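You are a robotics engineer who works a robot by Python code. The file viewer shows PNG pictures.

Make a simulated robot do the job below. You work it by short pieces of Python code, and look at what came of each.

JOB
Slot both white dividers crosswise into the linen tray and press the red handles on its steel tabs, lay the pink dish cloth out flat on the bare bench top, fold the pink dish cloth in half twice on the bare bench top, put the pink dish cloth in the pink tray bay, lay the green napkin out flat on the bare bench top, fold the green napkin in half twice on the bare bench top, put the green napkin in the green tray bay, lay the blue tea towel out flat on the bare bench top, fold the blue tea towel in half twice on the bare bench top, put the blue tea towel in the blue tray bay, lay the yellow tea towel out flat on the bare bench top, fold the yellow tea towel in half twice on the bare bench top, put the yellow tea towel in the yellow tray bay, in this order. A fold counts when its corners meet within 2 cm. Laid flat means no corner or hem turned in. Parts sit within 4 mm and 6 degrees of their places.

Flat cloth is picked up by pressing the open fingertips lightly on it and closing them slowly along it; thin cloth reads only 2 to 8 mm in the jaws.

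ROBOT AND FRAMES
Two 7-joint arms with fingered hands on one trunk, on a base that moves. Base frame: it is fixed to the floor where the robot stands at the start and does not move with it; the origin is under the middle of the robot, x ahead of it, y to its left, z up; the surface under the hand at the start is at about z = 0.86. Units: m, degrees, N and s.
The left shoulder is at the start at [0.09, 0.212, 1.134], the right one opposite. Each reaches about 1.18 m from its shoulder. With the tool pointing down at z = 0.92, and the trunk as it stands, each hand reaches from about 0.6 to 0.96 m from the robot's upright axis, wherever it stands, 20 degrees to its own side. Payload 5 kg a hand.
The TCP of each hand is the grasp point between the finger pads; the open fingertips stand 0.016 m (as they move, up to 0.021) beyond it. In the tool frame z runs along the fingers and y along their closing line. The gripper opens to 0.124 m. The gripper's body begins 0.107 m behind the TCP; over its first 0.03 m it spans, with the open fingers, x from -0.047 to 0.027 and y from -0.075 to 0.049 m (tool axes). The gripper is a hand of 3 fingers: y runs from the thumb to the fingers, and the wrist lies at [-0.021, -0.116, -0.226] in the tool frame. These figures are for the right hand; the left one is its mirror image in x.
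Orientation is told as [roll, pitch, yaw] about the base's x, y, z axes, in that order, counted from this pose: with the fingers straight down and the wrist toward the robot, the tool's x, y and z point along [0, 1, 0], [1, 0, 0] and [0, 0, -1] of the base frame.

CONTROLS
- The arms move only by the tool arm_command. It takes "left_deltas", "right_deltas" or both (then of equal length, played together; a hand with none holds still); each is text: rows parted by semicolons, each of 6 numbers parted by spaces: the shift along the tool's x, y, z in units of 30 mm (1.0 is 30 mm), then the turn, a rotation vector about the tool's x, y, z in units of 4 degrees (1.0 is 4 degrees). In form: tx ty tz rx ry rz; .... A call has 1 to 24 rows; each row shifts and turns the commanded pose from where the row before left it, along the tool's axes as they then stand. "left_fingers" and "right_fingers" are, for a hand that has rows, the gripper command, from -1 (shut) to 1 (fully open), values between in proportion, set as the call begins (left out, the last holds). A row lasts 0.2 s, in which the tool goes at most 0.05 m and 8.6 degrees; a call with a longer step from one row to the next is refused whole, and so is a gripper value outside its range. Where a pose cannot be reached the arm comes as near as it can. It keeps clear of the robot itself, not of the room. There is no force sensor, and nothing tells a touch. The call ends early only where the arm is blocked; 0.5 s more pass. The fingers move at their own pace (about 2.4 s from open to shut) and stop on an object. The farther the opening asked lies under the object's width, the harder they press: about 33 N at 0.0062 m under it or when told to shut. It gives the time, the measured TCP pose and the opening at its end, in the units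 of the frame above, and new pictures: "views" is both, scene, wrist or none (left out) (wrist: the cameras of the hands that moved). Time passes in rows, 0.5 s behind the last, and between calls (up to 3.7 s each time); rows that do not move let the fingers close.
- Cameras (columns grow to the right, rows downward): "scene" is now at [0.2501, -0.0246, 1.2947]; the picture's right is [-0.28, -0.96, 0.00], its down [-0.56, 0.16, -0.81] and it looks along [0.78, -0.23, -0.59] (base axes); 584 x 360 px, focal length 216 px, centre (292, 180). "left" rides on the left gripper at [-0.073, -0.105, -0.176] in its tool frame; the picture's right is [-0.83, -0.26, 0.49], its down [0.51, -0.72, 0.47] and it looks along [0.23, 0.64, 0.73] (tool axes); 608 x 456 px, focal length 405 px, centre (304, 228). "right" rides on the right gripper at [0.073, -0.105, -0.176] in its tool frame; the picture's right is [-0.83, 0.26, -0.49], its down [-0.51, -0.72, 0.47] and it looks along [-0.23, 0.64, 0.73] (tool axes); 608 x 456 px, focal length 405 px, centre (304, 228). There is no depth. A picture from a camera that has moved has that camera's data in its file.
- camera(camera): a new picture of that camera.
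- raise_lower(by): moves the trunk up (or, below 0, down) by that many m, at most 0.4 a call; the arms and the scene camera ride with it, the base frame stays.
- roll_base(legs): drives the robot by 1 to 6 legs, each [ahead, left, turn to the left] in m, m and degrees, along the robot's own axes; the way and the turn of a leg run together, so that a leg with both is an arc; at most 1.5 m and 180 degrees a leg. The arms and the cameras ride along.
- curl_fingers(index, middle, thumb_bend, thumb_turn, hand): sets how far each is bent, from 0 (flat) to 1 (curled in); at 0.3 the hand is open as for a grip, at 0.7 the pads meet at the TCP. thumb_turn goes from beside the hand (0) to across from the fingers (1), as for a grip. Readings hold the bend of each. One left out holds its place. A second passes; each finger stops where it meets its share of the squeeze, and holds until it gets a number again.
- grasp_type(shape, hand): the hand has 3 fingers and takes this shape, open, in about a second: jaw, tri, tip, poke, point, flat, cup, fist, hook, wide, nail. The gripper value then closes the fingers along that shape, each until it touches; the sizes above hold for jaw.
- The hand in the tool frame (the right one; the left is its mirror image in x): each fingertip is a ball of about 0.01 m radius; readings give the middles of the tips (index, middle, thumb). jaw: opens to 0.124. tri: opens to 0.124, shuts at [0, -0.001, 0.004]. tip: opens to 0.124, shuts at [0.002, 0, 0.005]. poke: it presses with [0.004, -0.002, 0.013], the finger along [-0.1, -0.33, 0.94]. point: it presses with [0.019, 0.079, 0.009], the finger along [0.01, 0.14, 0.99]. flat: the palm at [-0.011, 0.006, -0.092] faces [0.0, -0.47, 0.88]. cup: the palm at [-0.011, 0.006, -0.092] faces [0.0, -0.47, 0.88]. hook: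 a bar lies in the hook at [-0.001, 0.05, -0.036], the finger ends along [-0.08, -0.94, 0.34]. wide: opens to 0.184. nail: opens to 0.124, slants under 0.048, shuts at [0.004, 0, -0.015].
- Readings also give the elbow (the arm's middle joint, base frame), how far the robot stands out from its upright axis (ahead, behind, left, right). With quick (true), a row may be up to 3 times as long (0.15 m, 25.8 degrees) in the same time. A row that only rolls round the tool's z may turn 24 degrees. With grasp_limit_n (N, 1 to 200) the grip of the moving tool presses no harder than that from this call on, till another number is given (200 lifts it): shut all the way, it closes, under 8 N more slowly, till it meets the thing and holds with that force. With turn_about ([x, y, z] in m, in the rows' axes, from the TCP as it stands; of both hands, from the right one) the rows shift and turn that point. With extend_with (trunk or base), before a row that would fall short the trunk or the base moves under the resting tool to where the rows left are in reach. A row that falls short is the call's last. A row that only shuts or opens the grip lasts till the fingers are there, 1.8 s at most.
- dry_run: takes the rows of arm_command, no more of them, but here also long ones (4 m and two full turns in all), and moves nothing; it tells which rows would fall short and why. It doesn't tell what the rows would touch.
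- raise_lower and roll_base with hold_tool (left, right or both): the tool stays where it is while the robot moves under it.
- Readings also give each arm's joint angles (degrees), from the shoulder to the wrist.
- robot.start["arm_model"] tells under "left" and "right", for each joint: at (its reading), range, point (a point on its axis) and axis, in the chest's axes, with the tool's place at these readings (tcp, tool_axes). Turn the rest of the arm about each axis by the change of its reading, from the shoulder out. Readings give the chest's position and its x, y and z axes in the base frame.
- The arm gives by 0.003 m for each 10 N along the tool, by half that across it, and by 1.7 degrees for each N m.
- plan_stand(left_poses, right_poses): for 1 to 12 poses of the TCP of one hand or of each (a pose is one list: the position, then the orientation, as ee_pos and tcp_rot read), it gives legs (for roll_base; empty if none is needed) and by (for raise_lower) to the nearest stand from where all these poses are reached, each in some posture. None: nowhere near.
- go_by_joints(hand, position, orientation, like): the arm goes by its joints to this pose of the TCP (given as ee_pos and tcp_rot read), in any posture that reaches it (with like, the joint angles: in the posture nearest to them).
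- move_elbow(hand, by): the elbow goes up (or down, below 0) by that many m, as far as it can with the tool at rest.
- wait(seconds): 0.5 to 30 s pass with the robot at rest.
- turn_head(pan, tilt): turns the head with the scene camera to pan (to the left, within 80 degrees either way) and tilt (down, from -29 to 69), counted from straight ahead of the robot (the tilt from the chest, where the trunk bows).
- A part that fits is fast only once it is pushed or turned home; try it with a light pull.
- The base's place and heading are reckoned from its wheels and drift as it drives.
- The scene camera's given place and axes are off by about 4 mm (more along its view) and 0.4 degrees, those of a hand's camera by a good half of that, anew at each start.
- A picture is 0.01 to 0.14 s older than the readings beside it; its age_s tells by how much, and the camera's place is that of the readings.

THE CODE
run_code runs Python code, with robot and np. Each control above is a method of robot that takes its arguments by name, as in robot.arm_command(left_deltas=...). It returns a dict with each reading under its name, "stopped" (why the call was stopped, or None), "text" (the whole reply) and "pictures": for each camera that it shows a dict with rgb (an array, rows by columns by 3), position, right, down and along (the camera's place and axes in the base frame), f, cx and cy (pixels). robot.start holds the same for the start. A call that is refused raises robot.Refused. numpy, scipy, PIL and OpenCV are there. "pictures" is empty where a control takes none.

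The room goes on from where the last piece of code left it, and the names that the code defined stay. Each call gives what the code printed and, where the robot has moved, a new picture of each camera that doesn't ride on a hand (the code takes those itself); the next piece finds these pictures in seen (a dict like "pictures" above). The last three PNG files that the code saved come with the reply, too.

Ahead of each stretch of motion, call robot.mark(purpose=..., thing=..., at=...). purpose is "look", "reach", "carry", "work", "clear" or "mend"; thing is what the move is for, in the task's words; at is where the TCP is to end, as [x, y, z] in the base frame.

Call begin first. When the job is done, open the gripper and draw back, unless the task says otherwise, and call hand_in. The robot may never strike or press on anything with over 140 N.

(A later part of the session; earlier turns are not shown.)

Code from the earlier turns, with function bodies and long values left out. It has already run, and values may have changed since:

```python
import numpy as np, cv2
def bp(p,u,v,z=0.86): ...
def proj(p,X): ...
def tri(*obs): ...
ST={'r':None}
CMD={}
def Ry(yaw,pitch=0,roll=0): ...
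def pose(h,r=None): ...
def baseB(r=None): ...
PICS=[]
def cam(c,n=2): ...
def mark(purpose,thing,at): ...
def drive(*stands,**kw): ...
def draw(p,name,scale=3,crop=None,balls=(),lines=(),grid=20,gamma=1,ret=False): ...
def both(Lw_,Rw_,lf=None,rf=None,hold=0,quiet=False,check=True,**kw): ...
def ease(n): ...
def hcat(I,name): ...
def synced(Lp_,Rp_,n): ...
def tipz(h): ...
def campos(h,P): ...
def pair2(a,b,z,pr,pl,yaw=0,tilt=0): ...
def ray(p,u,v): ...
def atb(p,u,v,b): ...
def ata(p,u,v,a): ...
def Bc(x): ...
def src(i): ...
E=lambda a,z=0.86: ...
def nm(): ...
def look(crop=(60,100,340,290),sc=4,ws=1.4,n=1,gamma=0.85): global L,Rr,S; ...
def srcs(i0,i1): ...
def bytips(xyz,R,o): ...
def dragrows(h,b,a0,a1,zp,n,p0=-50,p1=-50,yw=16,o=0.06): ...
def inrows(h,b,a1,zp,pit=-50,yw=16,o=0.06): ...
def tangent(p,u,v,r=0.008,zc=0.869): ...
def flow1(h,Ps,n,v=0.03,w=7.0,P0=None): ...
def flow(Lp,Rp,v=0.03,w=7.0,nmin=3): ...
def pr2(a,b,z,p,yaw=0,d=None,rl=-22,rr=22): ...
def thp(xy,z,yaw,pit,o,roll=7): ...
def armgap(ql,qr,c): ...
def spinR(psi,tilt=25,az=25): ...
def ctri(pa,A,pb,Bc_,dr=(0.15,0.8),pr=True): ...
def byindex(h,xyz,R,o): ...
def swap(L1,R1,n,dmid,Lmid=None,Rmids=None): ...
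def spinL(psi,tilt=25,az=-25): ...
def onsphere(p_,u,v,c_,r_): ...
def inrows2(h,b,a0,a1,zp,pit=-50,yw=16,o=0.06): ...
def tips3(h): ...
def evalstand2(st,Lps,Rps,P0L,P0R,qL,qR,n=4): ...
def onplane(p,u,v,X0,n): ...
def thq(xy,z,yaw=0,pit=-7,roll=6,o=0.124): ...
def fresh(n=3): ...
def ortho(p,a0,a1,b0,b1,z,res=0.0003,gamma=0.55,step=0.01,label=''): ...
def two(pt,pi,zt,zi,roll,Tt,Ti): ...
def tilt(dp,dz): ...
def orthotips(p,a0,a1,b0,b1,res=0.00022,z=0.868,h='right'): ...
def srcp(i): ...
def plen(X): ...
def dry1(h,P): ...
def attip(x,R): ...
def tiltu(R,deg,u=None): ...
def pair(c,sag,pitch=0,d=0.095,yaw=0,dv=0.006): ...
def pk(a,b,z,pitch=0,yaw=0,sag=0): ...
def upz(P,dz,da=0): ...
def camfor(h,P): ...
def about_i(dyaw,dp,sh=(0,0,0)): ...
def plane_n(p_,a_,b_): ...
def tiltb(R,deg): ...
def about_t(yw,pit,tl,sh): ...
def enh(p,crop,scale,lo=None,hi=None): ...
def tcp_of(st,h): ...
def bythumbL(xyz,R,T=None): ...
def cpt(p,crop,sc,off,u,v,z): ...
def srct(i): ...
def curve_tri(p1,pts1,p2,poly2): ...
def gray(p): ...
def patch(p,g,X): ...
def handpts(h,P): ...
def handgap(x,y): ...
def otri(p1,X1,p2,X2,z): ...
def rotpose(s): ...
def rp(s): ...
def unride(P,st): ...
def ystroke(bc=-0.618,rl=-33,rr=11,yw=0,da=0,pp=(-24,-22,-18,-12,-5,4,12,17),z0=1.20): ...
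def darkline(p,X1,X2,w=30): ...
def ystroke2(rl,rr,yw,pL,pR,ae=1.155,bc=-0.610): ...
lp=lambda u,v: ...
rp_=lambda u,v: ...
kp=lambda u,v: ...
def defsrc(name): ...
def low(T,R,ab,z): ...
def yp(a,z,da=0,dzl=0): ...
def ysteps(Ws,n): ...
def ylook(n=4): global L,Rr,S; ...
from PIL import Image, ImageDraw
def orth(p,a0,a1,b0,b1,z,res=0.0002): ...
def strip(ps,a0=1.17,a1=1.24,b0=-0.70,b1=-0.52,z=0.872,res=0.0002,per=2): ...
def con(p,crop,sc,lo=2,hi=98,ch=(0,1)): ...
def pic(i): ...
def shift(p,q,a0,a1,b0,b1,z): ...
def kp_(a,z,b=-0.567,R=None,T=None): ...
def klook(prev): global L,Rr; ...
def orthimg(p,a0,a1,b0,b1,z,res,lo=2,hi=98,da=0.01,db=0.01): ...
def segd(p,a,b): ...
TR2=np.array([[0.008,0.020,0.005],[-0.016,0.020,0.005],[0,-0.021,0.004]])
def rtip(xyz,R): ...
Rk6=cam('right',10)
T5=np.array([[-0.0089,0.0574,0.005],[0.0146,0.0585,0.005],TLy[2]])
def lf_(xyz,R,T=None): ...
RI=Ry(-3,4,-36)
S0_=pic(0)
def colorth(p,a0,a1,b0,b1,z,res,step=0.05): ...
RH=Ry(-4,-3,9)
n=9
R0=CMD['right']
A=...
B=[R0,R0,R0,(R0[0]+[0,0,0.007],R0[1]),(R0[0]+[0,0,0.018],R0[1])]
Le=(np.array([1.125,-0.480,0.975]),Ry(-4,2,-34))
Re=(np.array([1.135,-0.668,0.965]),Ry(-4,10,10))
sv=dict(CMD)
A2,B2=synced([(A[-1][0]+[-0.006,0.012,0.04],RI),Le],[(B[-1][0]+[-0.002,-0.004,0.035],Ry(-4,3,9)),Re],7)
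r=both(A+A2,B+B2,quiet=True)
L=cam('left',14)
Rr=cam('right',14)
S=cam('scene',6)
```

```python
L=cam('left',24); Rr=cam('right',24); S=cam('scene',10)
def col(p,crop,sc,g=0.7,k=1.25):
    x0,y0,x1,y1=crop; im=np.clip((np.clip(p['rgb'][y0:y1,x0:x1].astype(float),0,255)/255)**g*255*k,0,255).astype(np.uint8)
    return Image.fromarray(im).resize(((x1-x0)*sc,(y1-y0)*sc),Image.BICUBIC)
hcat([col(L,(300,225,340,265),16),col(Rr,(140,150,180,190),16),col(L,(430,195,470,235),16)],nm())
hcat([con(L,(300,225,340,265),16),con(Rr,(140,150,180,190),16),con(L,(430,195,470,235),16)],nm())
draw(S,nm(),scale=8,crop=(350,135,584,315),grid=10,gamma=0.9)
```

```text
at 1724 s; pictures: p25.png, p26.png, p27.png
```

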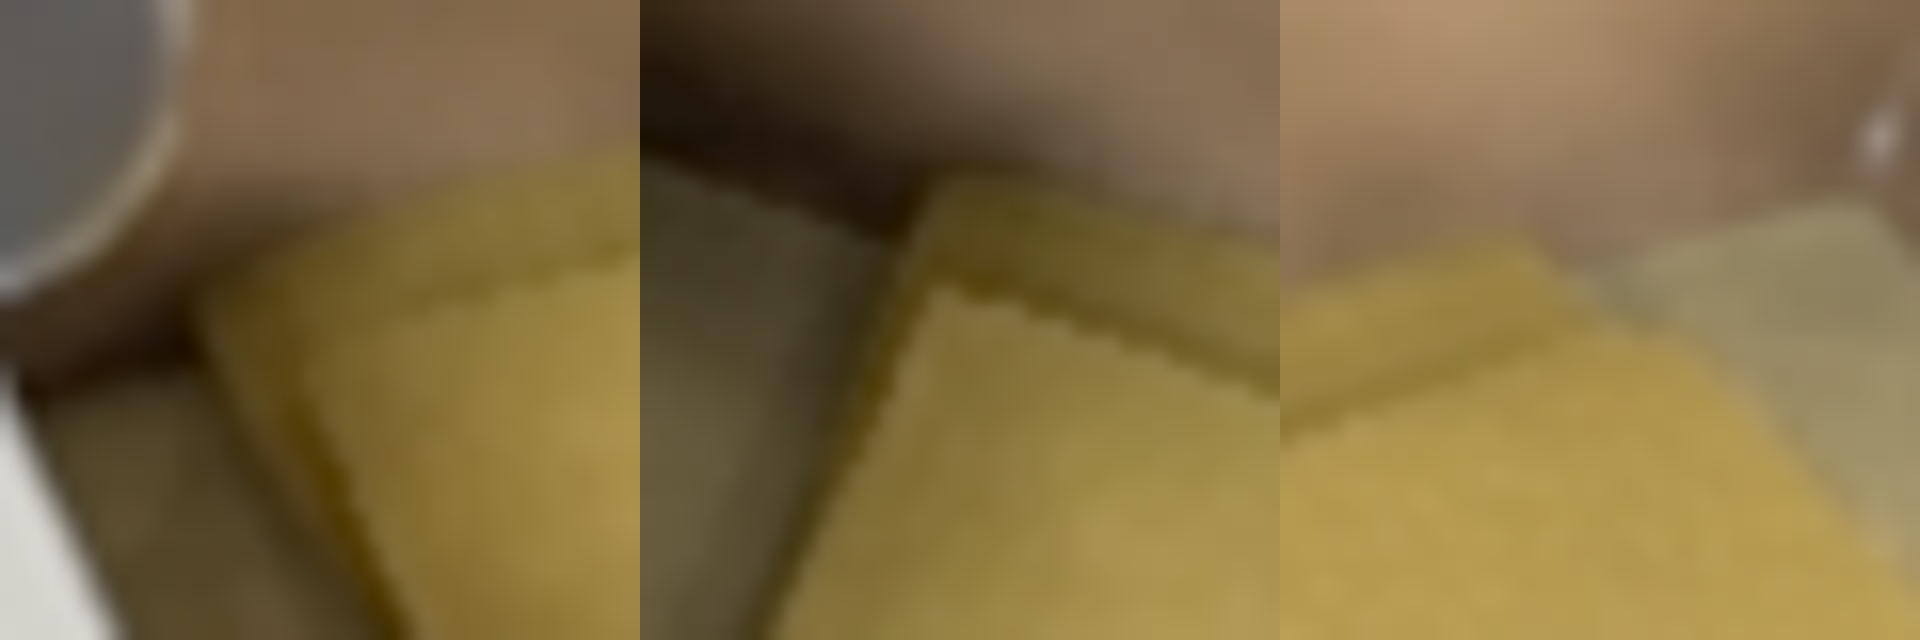

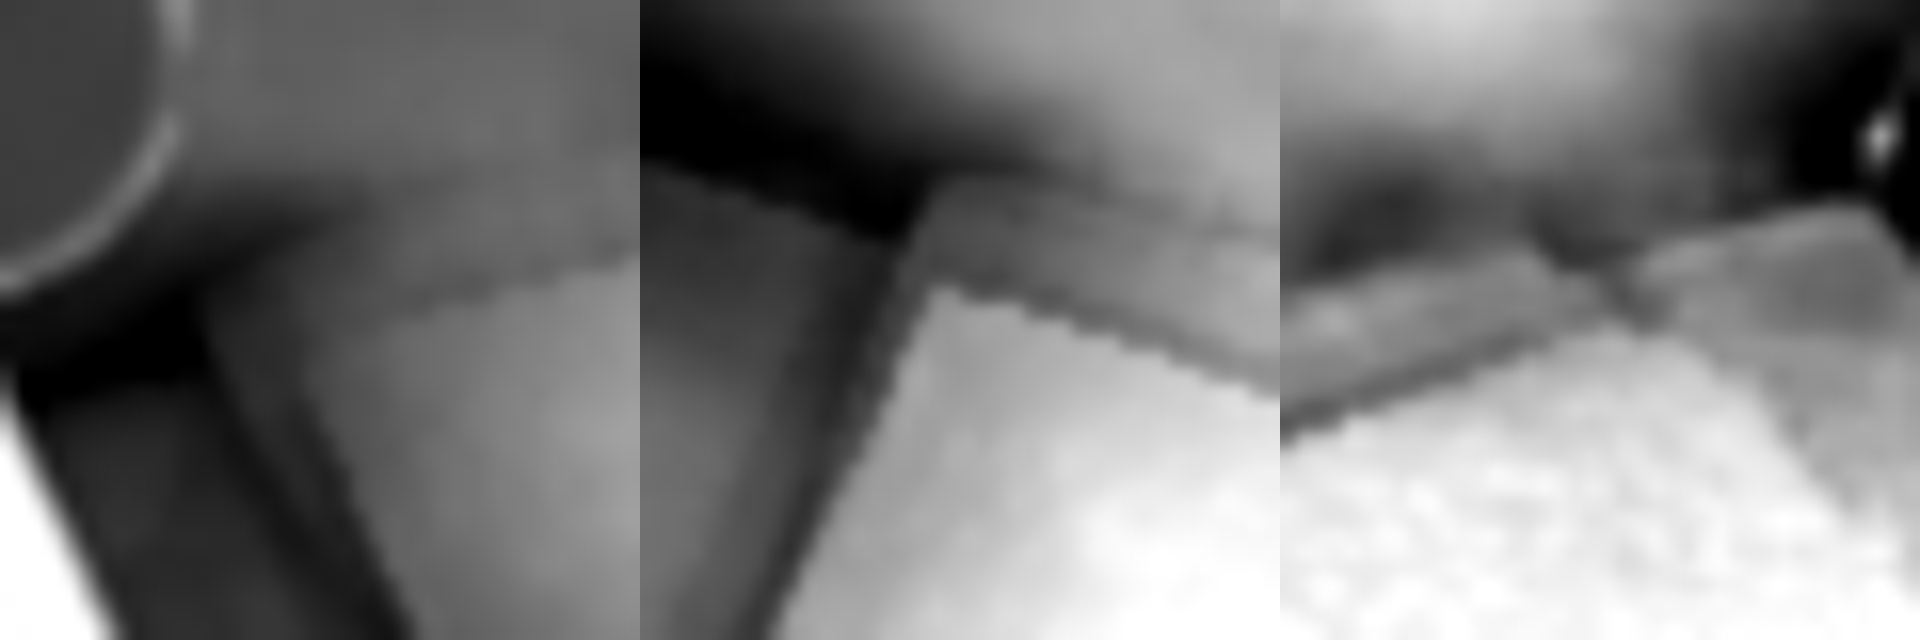

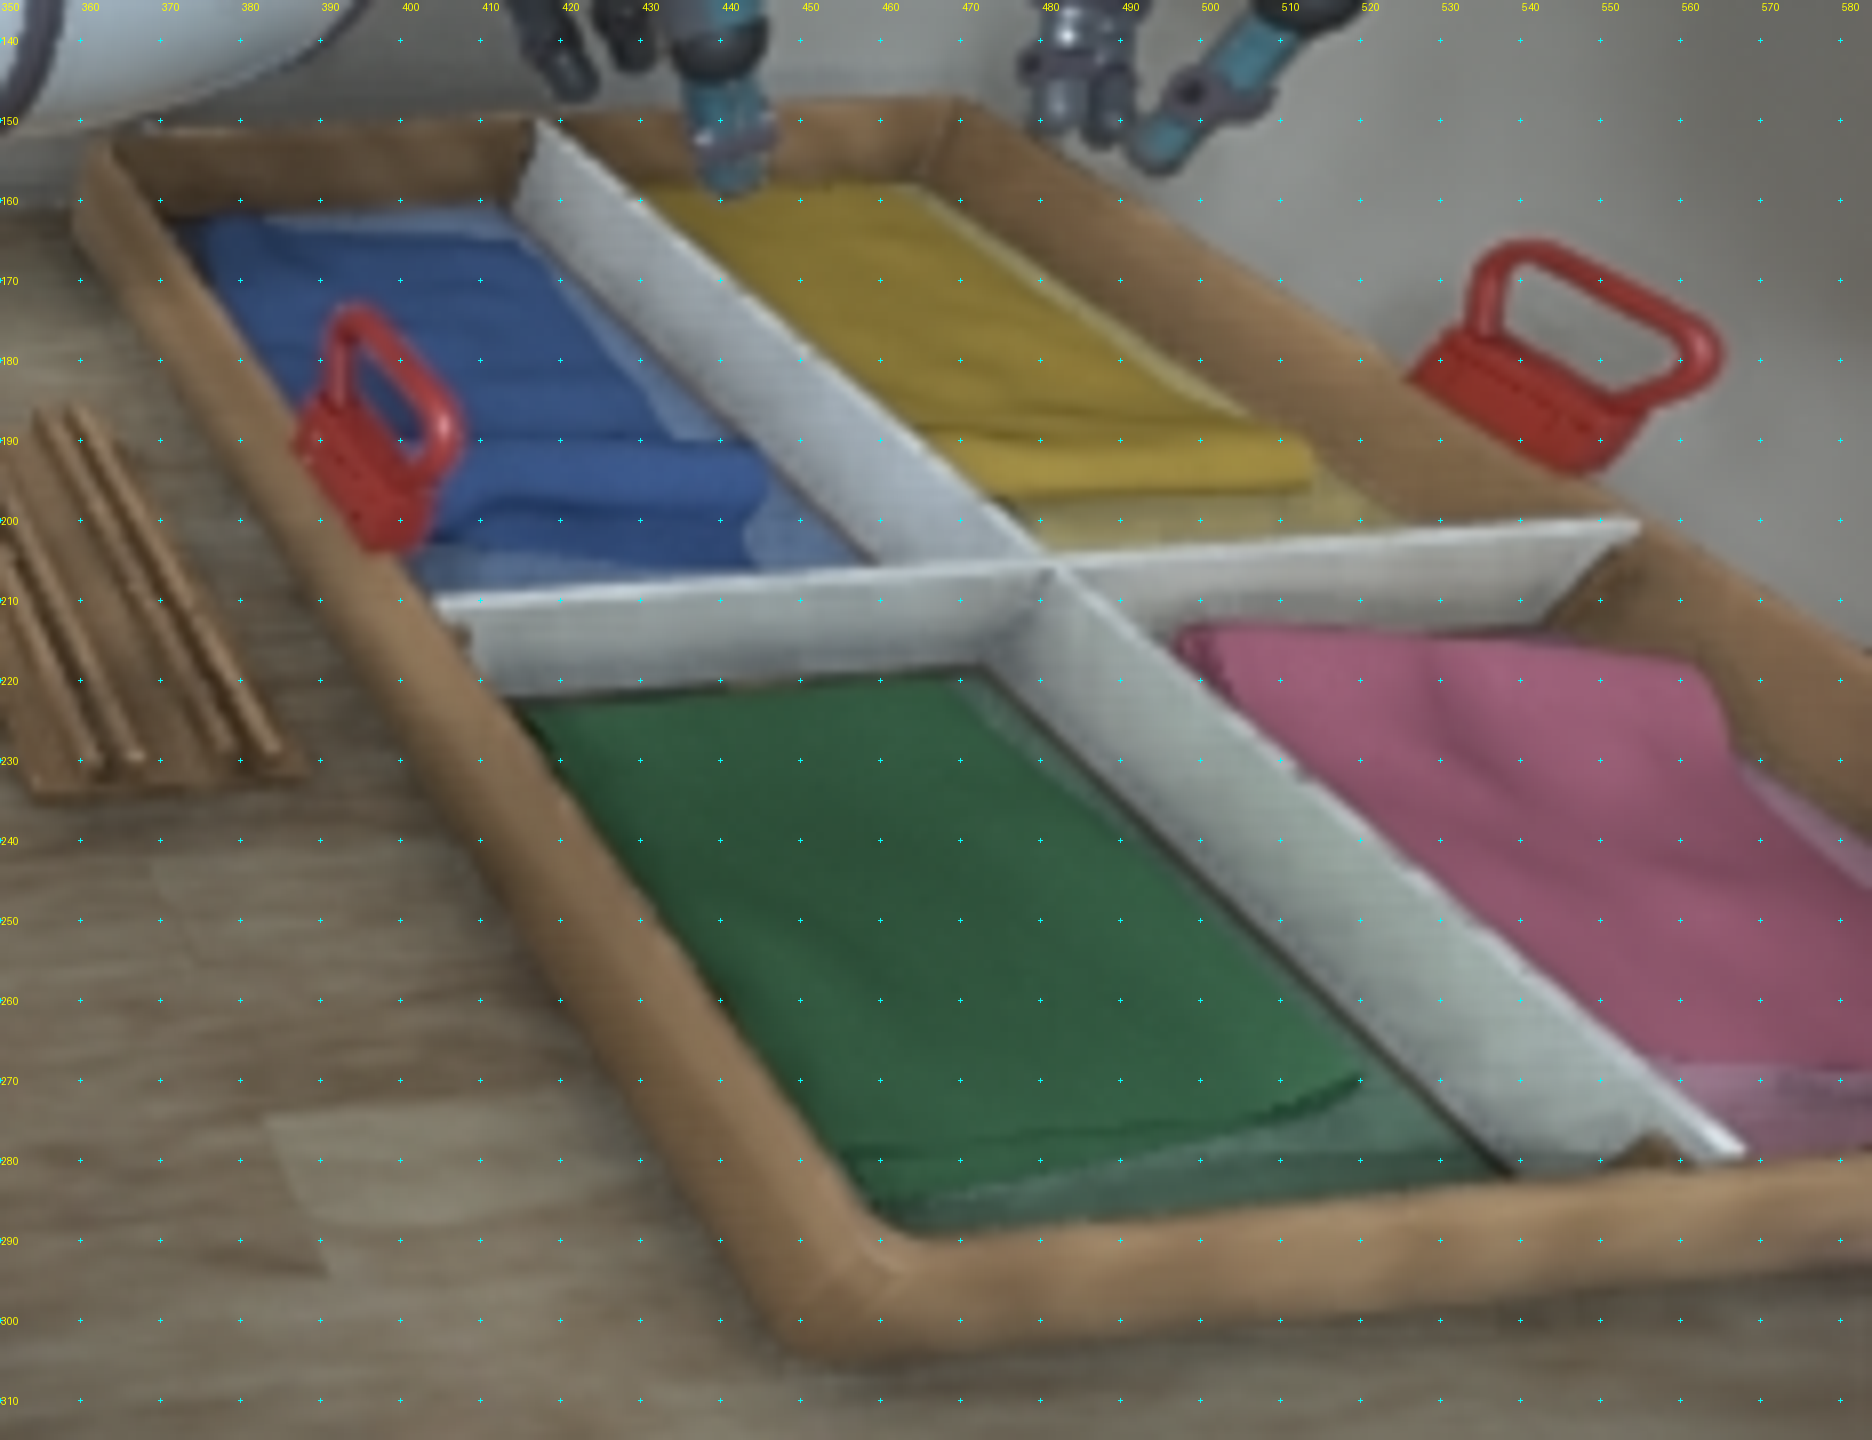

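```python
kt,e1=tri((L,318.6,247.3),(Rr,157.9,167.4)); kb,e2=tri((L,312,243.3),(Rr,157.9,161.1)); print('K',np.round(kt,4),np.round(kb,4),round(float(np.linalg.norm(kt-kb)),4),np.round(e1,1).tolist(),np.round(e2,1).tolist())
for zt,zb in ((0.874,0.870),(0.877,0.869)):
    t_,b_=bp(L,454.8,215.4,zt),bp(L,444.5,209.5,zb); print('corners',np.round(t_,4),np.round(b_,4),round(float(np.linalg.norm(t_-b_)),4))
hcat([col(Rk6,(40,220,140,300),9),col(Rk6,(195,255,265,335),9)],nm())
hcat([orthimg(Rk6,1.15,1.25,-0.52,-0.31,0.874,0.00012,3,97)],nm())
```

```text
K [ 1.2352 -0.537   0.8741] [ 1.2427 -0.5337  0.8715] 0.0086 [[0.0, 0.2], [0.1, -0.1]] [[0.2, 0.5], [0.2, -0.6]]
corners [ 1.2359 -0.6826  0.874 ] [ 1.2488 -0.6802  0.87  ] 0.0137
corners [ 1.2337 -0.68    0.877 ] [ 1.2495 -0.6811  0.869 ] 0.0177
at 1724 s; pictures: p28.png, p29.png
```

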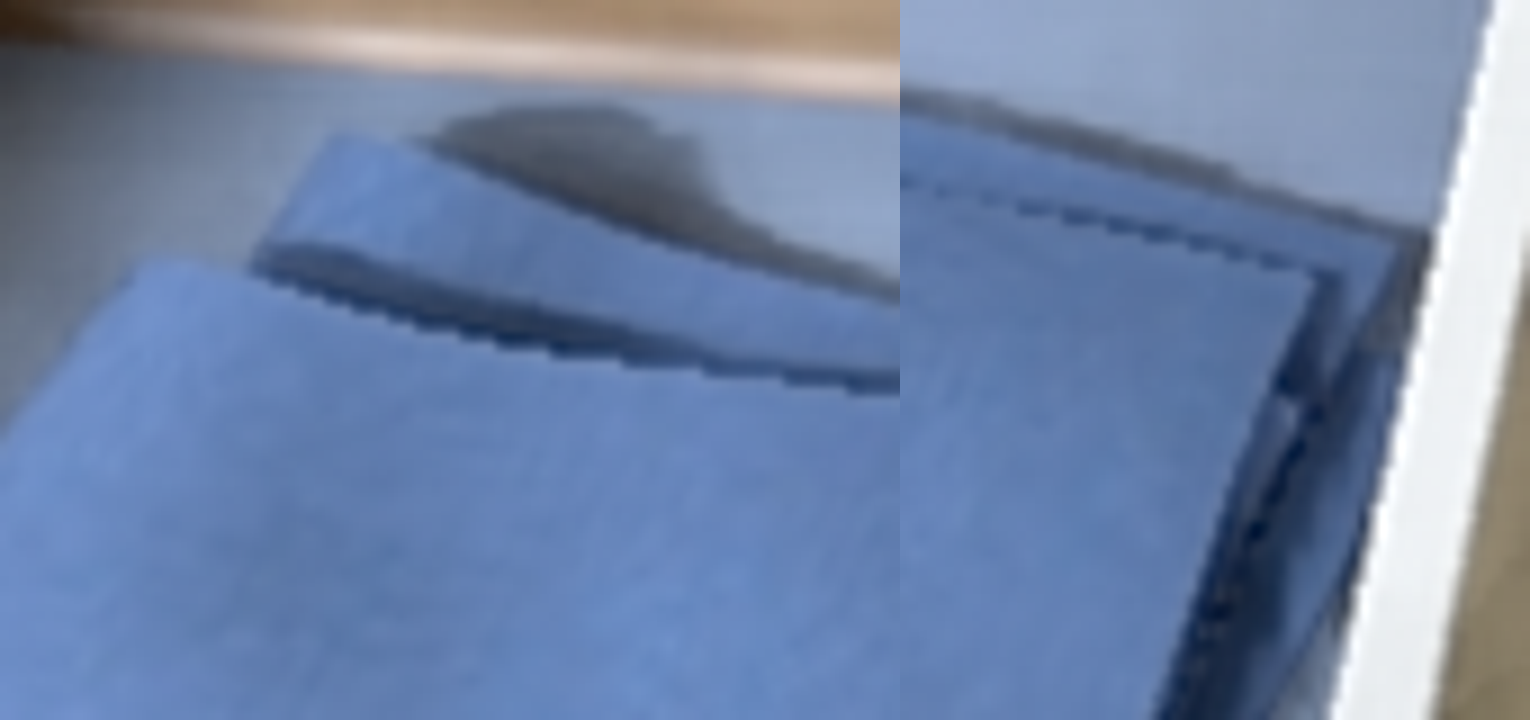

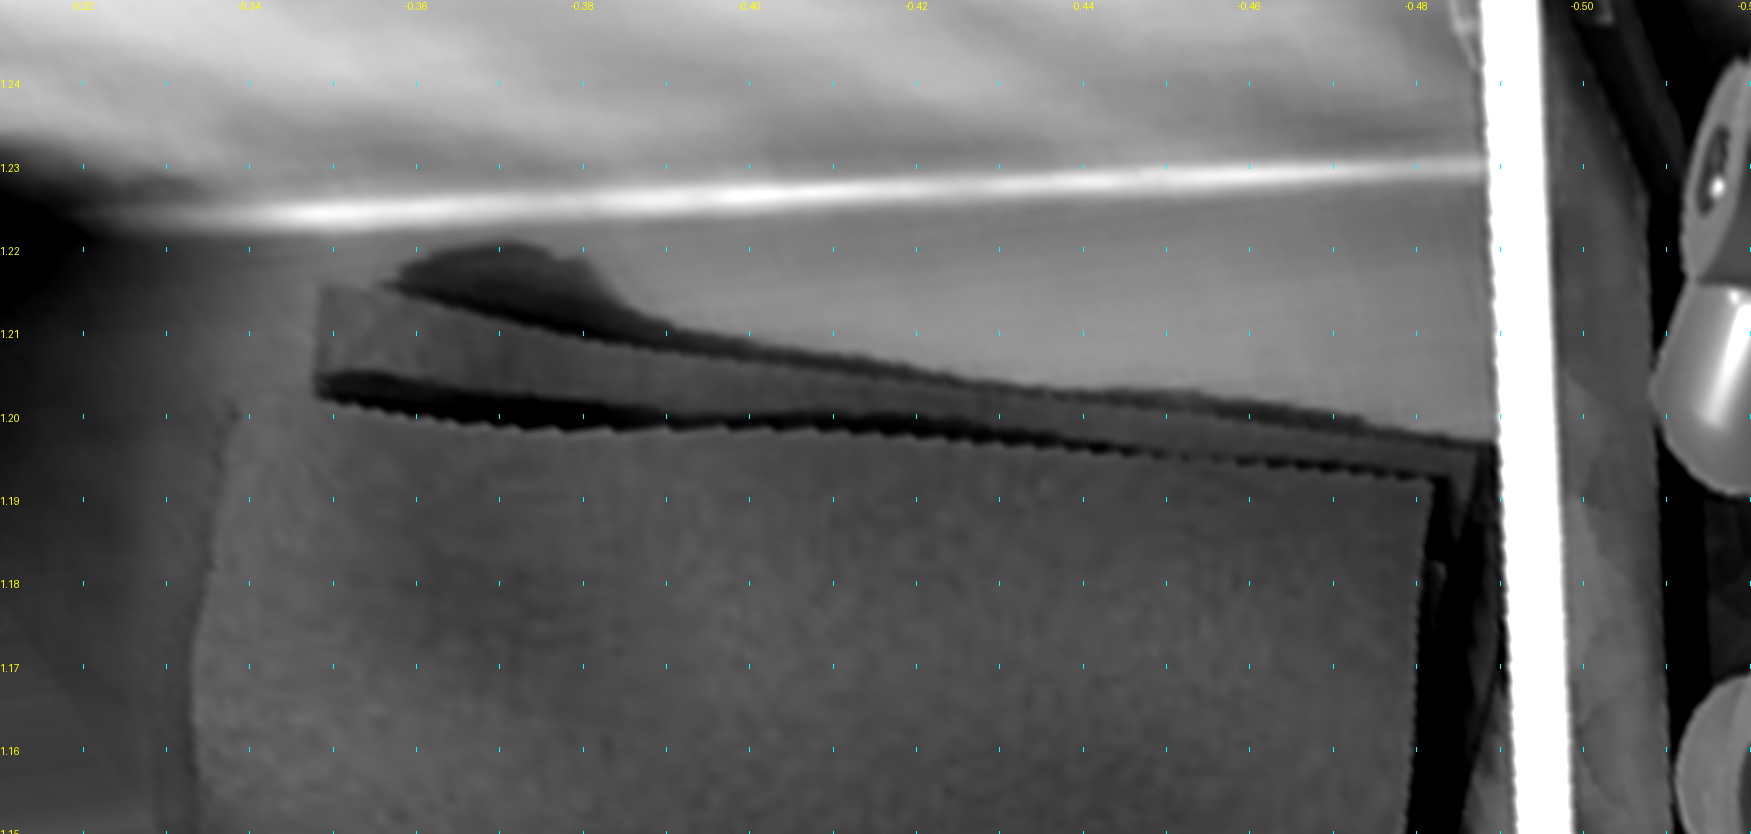

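```python
print(defsrc('drive')); print(np.round(baseB(),4))
b0=baseB()
mark('mend','linen tray',[0.765,-0.465,0.975])
r=drive((b0[0]-0.36,b0[1]+0.015,b0[2]))
print(np.round(baseB(),4),[np.round(pose(h)[0],4).tolist() for h in ('left','right')],[np.round(CMD[h][0],4).tolist() for h in ('left','right')])
L=cam('left',10); Rr=cam('right',10); S=cam('scene',6); Lp0,Rp0,Sp0=L,Rr,S
hcat([draw(L,None,scale=1.6,grid=40,gamma=0.7,ret=True),draw(Rr,None,scale=1.6,grid=40,gamma=0.7,ret=True)],nm())
```

```text
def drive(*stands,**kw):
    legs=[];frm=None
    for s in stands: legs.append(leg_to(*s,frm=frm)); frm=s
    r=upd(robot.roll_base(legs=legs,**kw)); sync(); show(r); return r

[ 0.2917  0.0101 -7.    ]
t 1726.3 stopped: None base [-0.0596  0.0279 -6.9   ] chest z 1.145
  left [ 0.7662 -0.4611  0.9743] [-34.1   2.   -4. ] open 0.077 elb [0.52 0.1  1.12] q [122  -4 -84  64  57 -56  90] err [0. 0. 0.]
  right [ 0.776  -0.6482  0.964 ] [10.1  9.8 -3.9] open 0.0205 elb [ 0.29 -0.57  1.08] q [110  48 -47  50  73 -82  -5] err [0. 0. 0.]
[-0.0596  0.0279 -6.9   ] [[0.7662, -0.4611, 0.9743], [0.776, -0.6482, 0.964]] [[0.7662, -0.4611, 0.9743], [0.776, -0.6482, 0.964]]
at 1726 s; pictures: scene, p30.png
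```

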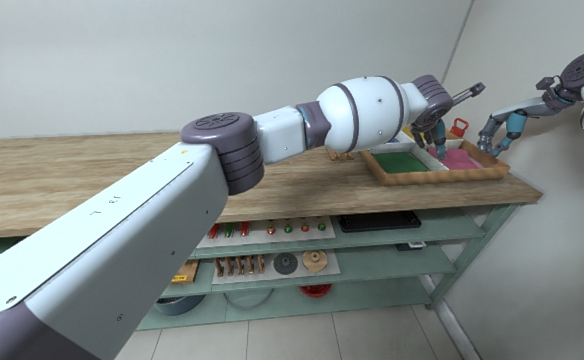

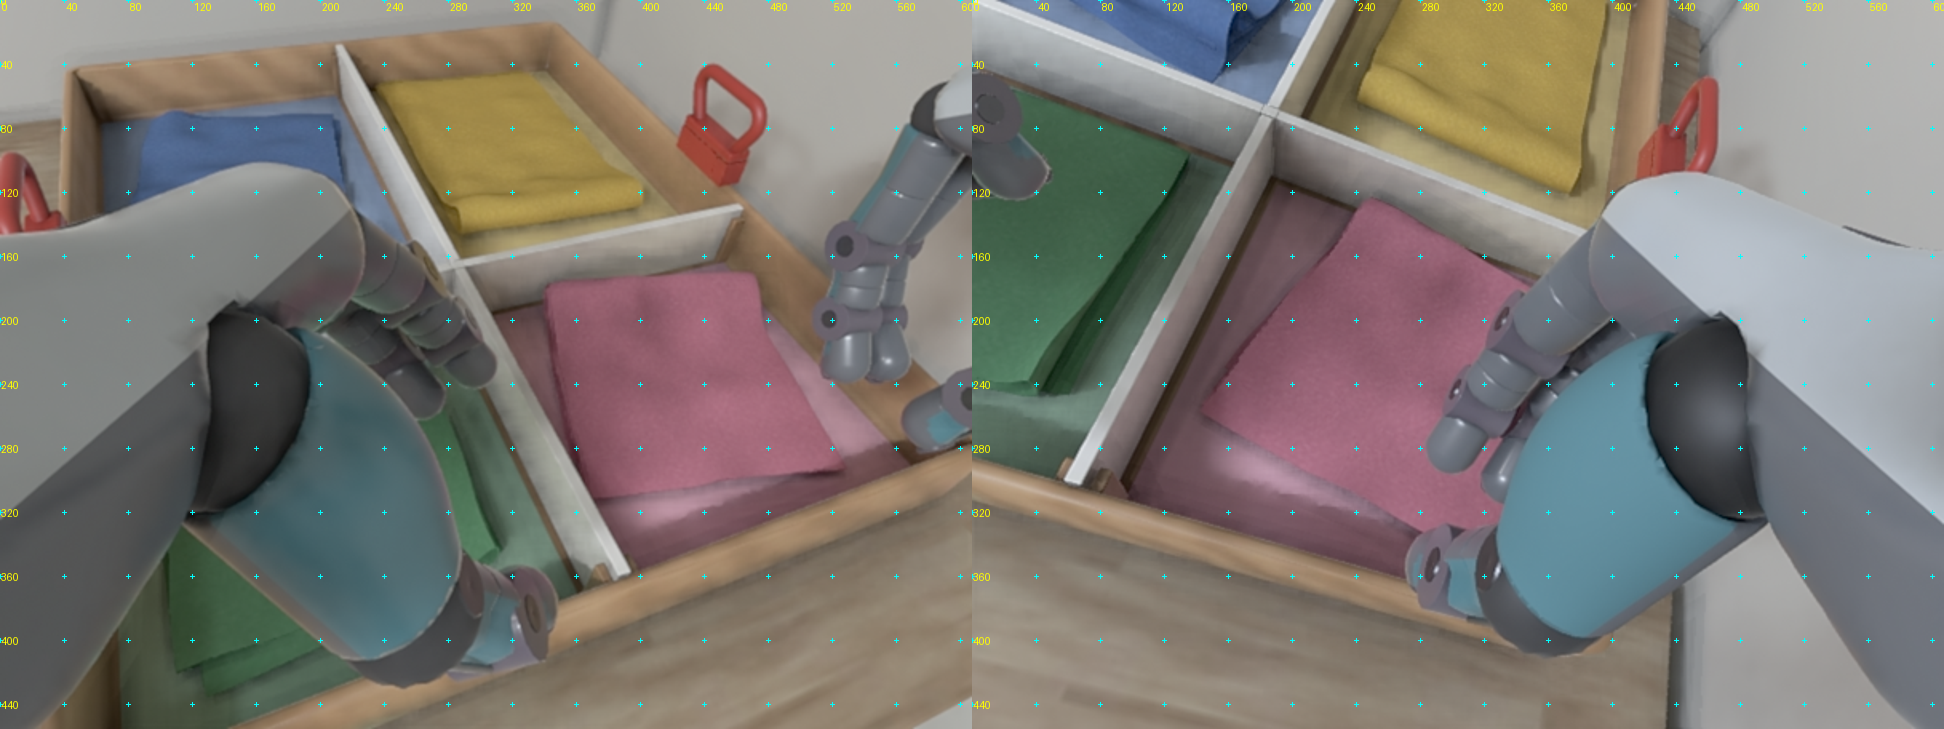

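```python
L=cam('left',24); Rr=cam('right',24); Lp0,Rp0=L,Rr
def con2(p,crop,sc,lo=2,hi=98,ch=(0,1,2)):
    I=con(p,crop,sc,lo,hi,ch); D=ImageDraw.Draw(I); x0,y0,x1,y1=crop
    for x in range((x0+9)//10*10,x1,10):
        D.text(((x-x0+0.5)*sc,0),str(x),fill=(255,255,0))
        for y in range((y0+9)//10*10,y1,10):
            X,Y=(x-x0+0.5)*sc,(y-y0+0.5)*sc; D.line([(X-2,Y),(X+2,Y)],fill=(0,255,255)); D.line([(X,Y-2),(X,Y+2)],fill=(0,255,255))
    for y in range((y0+9)//10*10,y1,10): D.text((0,(y-y0+0.5)*sc),str(y),fill=(255,255,0))
    return I
hcat([col(L,(325,155,545,325),8)],nm())
hcat([col(Rr,(125,110,365,340),6)],nm())
hcat([con2(L,(80,365,200,450),9,1,99),con2(Rr,(0,195,90,270),9,1,99)],nm())
```

```text
at 1726 s; pictures: p31.png, p32.png, p33.png
```

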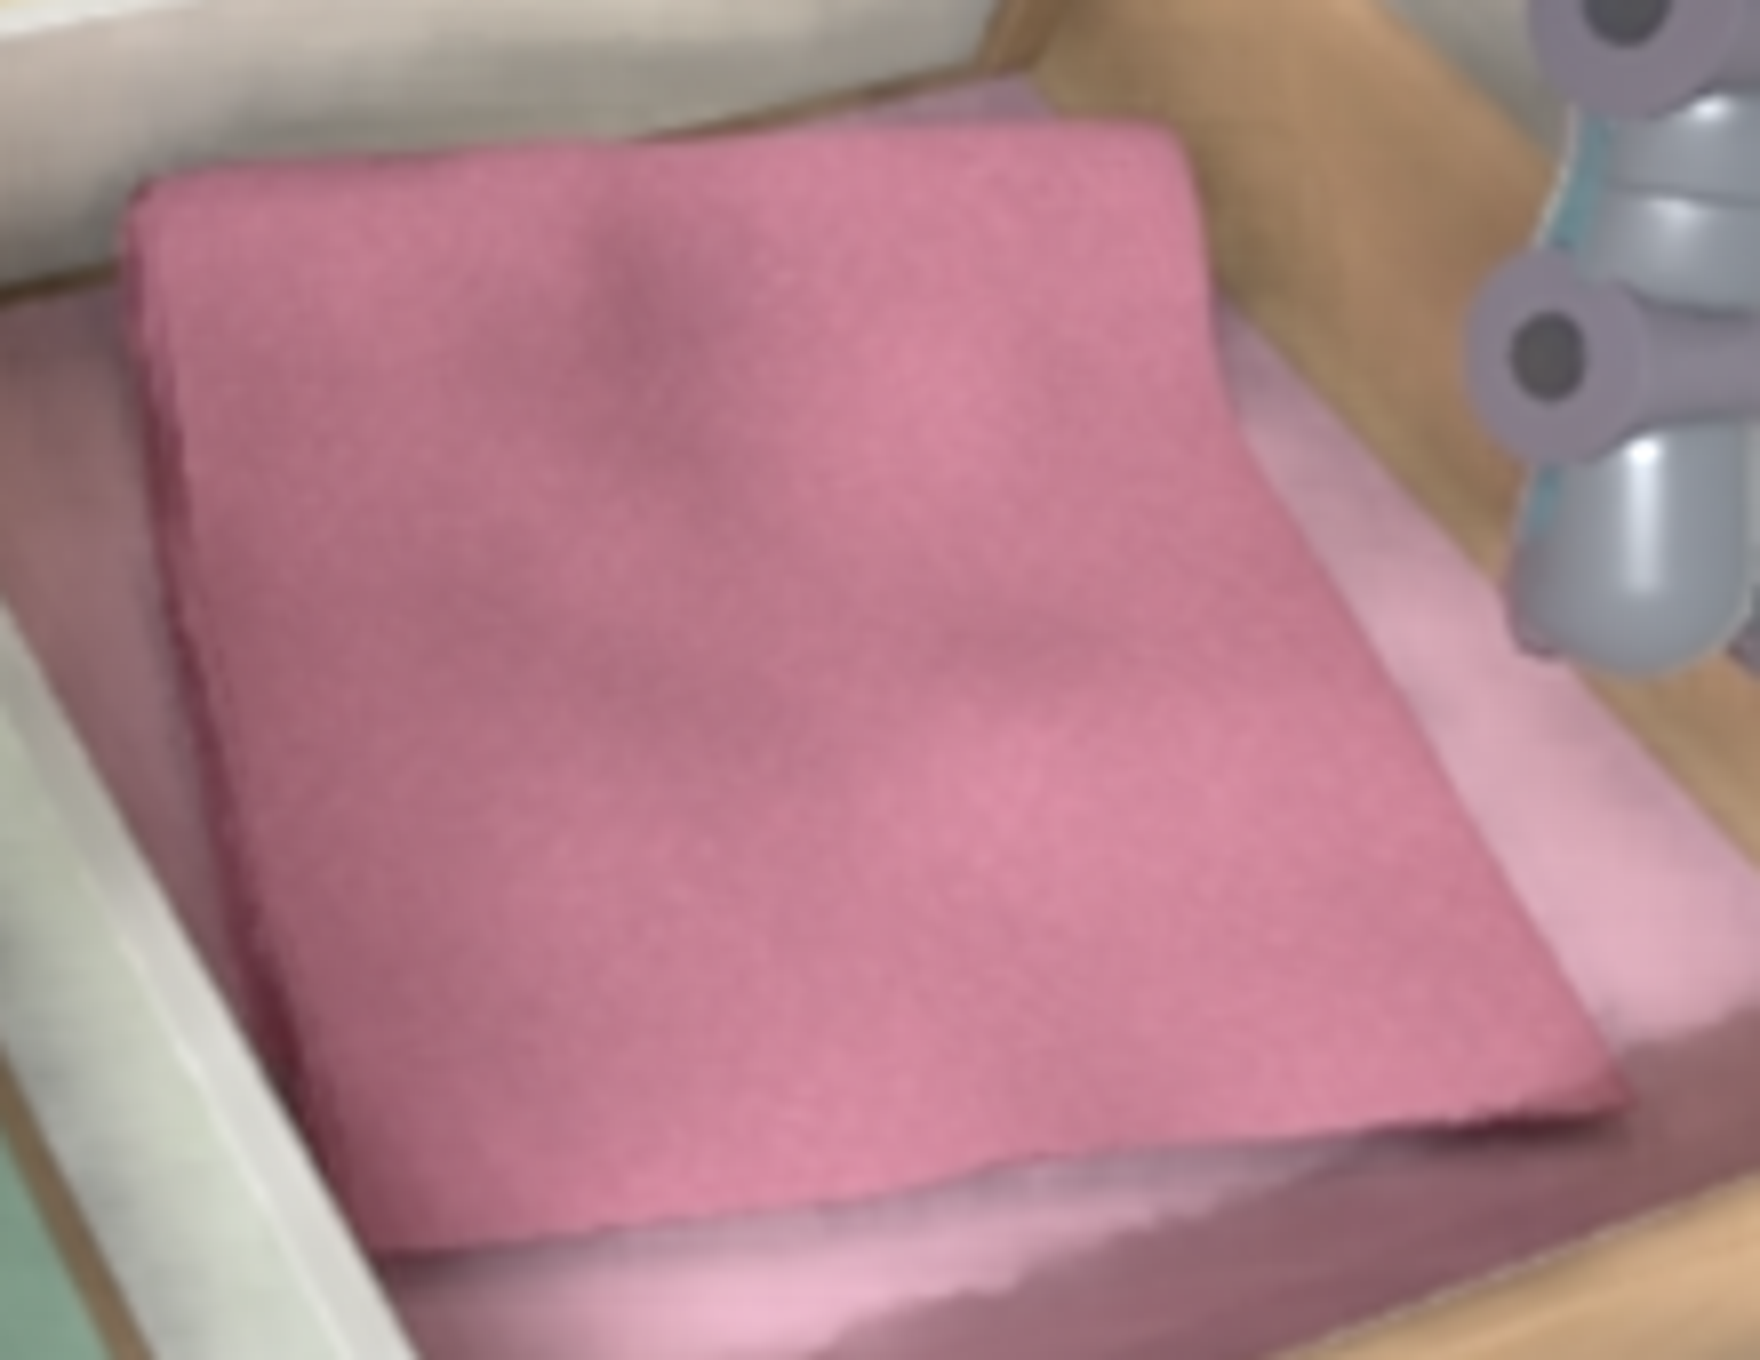

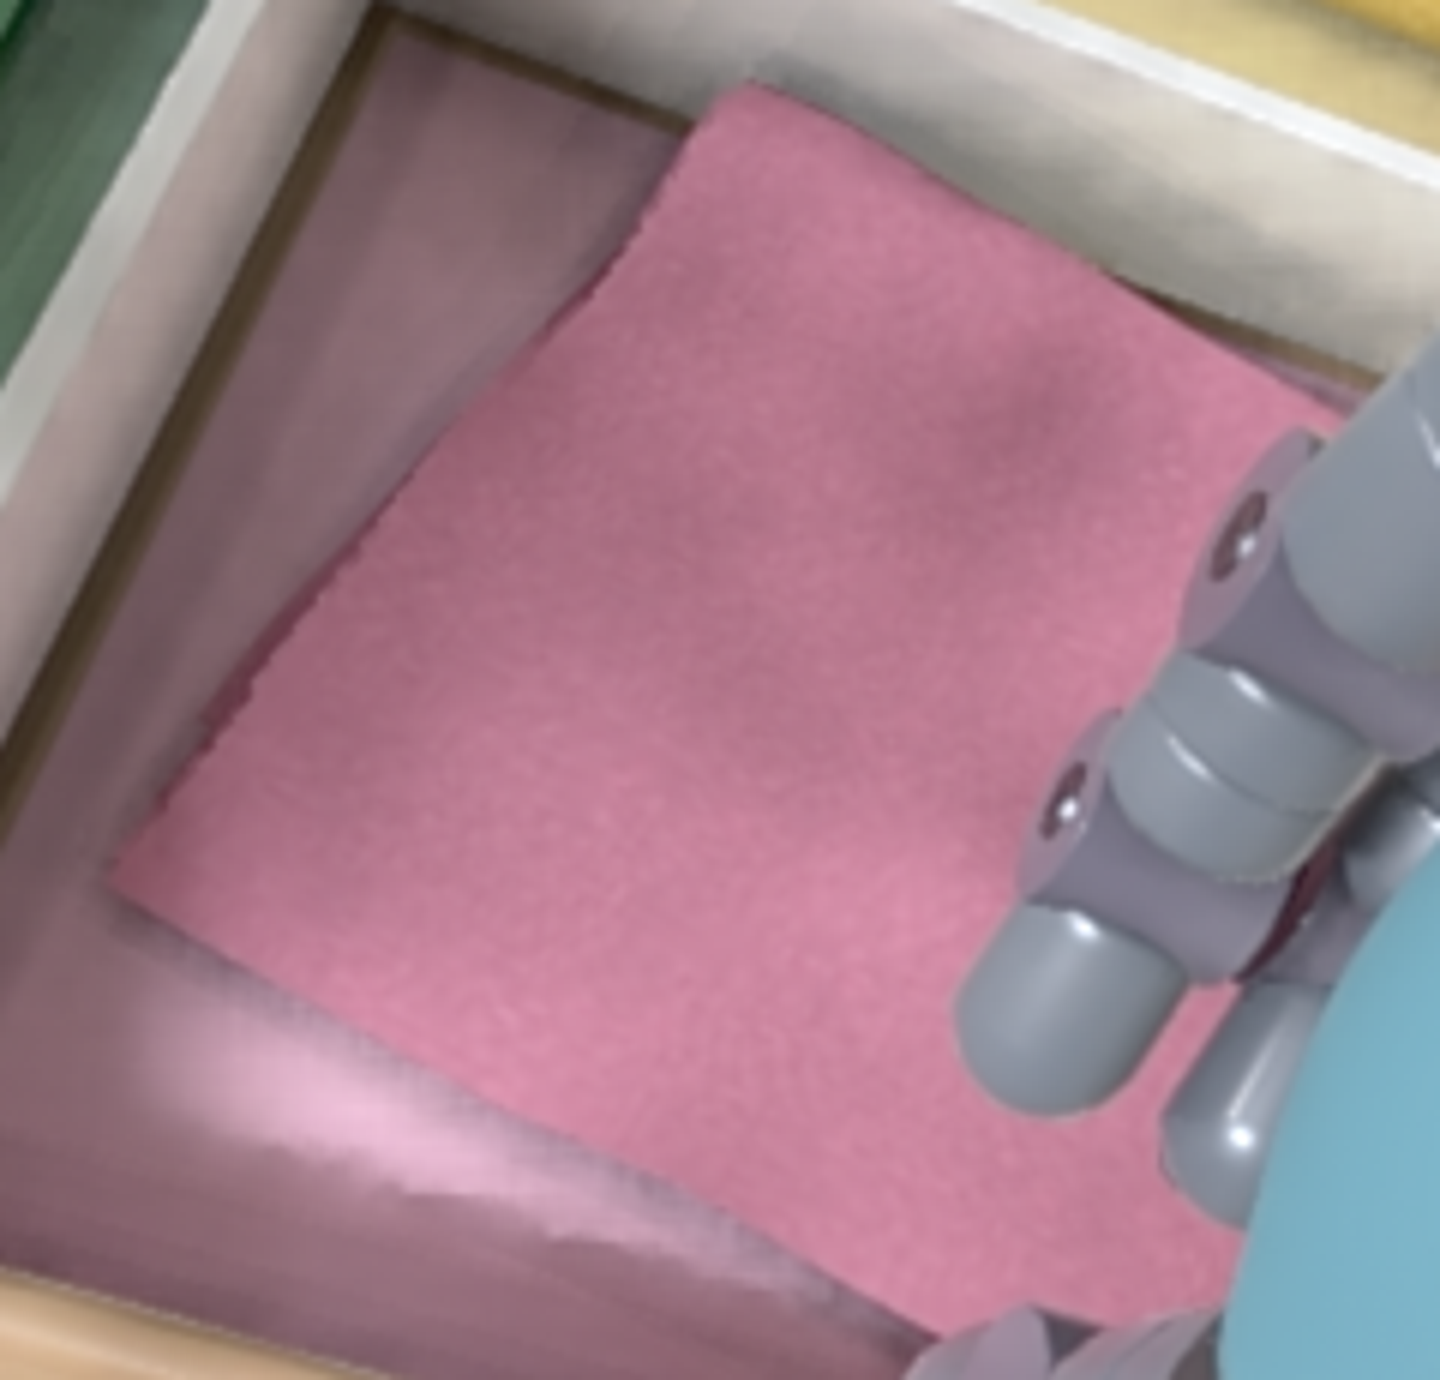

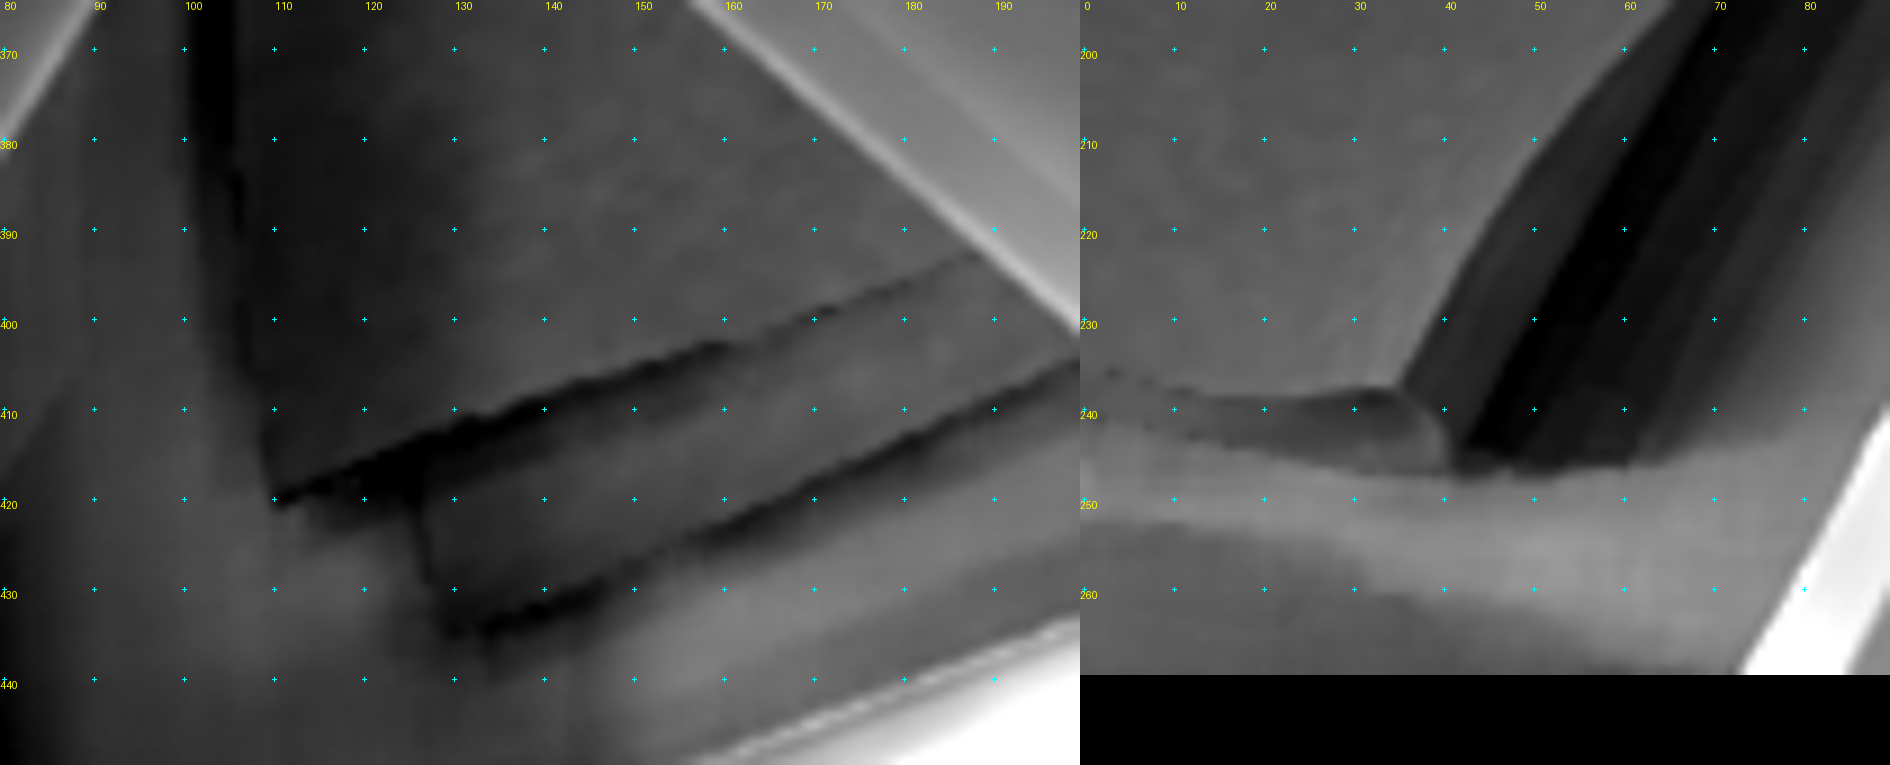

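```python
def pinkmask(rgb):
    r,g,b=[rgb[...,k].astype(float) for k in range(3)]
    return (r>1.35*g)&(b>1.08*g)&(r>70)&(r>b)
rows=[]
Xp=np.array([0.75,-0.57,0.872])
for i in range(len(PICS)):
    p=pic(i)
    if p['rgb'].shape[1]!=608: continue
    d=Xp-p['position']
    if d@p['along']<0.05 or np.linalg.norm(d)>0.6: continue
    u,v=proj(p,Xp)
    if not(5<u<603 and 5<v<451): continue
    m=pinkmask(p['rgb'][max(0,int(v)-40):int(v)+40,max(0,int(u)-40):int(u)+40])
    if m.mean()<0.15: continue
    rows.append((i,round(float(np.linalg.norm(d)),2),int(np.degrees(np.arctan2(d[1],d[0]))),int(np.degrees(np.arcsin(-d[2]/np.linalg.norm(d)))),round(float(m.mean()),2)))
print(len(PICS)); print(rows)
for i in range(100,420):
    try: s=srct(i)
    except: continue
    if s and 'pink' in s and ('carry' in s or "'clear'" in s): print(i,[l[:110] for l in s.split('\n') if 'mark(' in l][:2])
```

```text
1323
[(20, 0.54, -53, 50, 0.26), (22, 0.54, -53, 50, 0.26), (24, 0.54, -53, 50, 0.25), (26, 0.54, -52, 50, 0.29), (28, 0.54, -52, 50, 0.29), (30, 0.54, -52, 50, 0.36), (32, 0.54, -53, 50, 0.51), (34, 0.54, -53, 50, 0.5), (35, 0.54, -52, 50, 0.5), (36, 0.54, -52, 50, 0.47), (90, 0.46, -109, 35, 0.22), (93, 0.45, -108, 34, 0.18), (96, 0.45, -108, 33, 0.2), (99, 0.45, -108, 34, 0.18), (103, 0.45, -109, 34, 0.21), (430, 0.54, -89, 37, 0.42), (432, 0.54, -89, 37, 0.42), (435, 0.54, -89, 37, 0.42), (439, 0.4, 4, 42, 0.54), (442, 0.23, 97, 83, 0.74), (446, 0.23, 136, 79, 0.7), (603, 0.43, -68, 61, 0.38), (613, 0.38, -76, 46, 0.5), (617, 0.38, -76, 45, 0.49), (1318, 0.34, -64, 59, 0.2), (1319, 0.3, 35, 79, 0.2), (1321, 0.34, -64, 59, 0.2), (1322, 0.3, 35, 79, 0.21)]
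129 ["    mark('clear','pink dish cloth',[0.75,0.34,0.97])"]
130 ["mark('clear','pink dish cloth',[0.82,0.33,0.99])"]
176 ["mark('clear','pink dish cloth',[0.90,0.71,0.96])"]
207 ["mark('work','pink dish cloth',[0.917,0.362,0.895])", "mark('clear','pink dish cloth',[0.92,0.36,0.95])"]
232 ["mark('clear','pink dish cloth',[0.86,0.345,0.955])"]
246 ["mark('work','pink dish cloth',[0.88,0.4154,0.90])", "mark('clear','pink dish cloth',[0.88,0.39,0.96])"]
253 ["mark('carry','pink dish cloth',[0.72,0.40,1.07])"]
260 ["mark('carry','pink dish cloth',[0.83,-0.64,0.912])"]
265 ["mark('carry','pink dish cloth',[0.835,-0.636,0.912])"]
270 ["mark('carry','pink dish cloth',R2[0])"]
274 ["mark('clear','pink dish cloth',B[-1][0])"]
282 ["mark('clear','pink dish cloth',R0[0])", "mark('reach','green napkin',[1.007,0.017,0.875])"]
at 1726 s; pictures: none, as the robot has not moved
```

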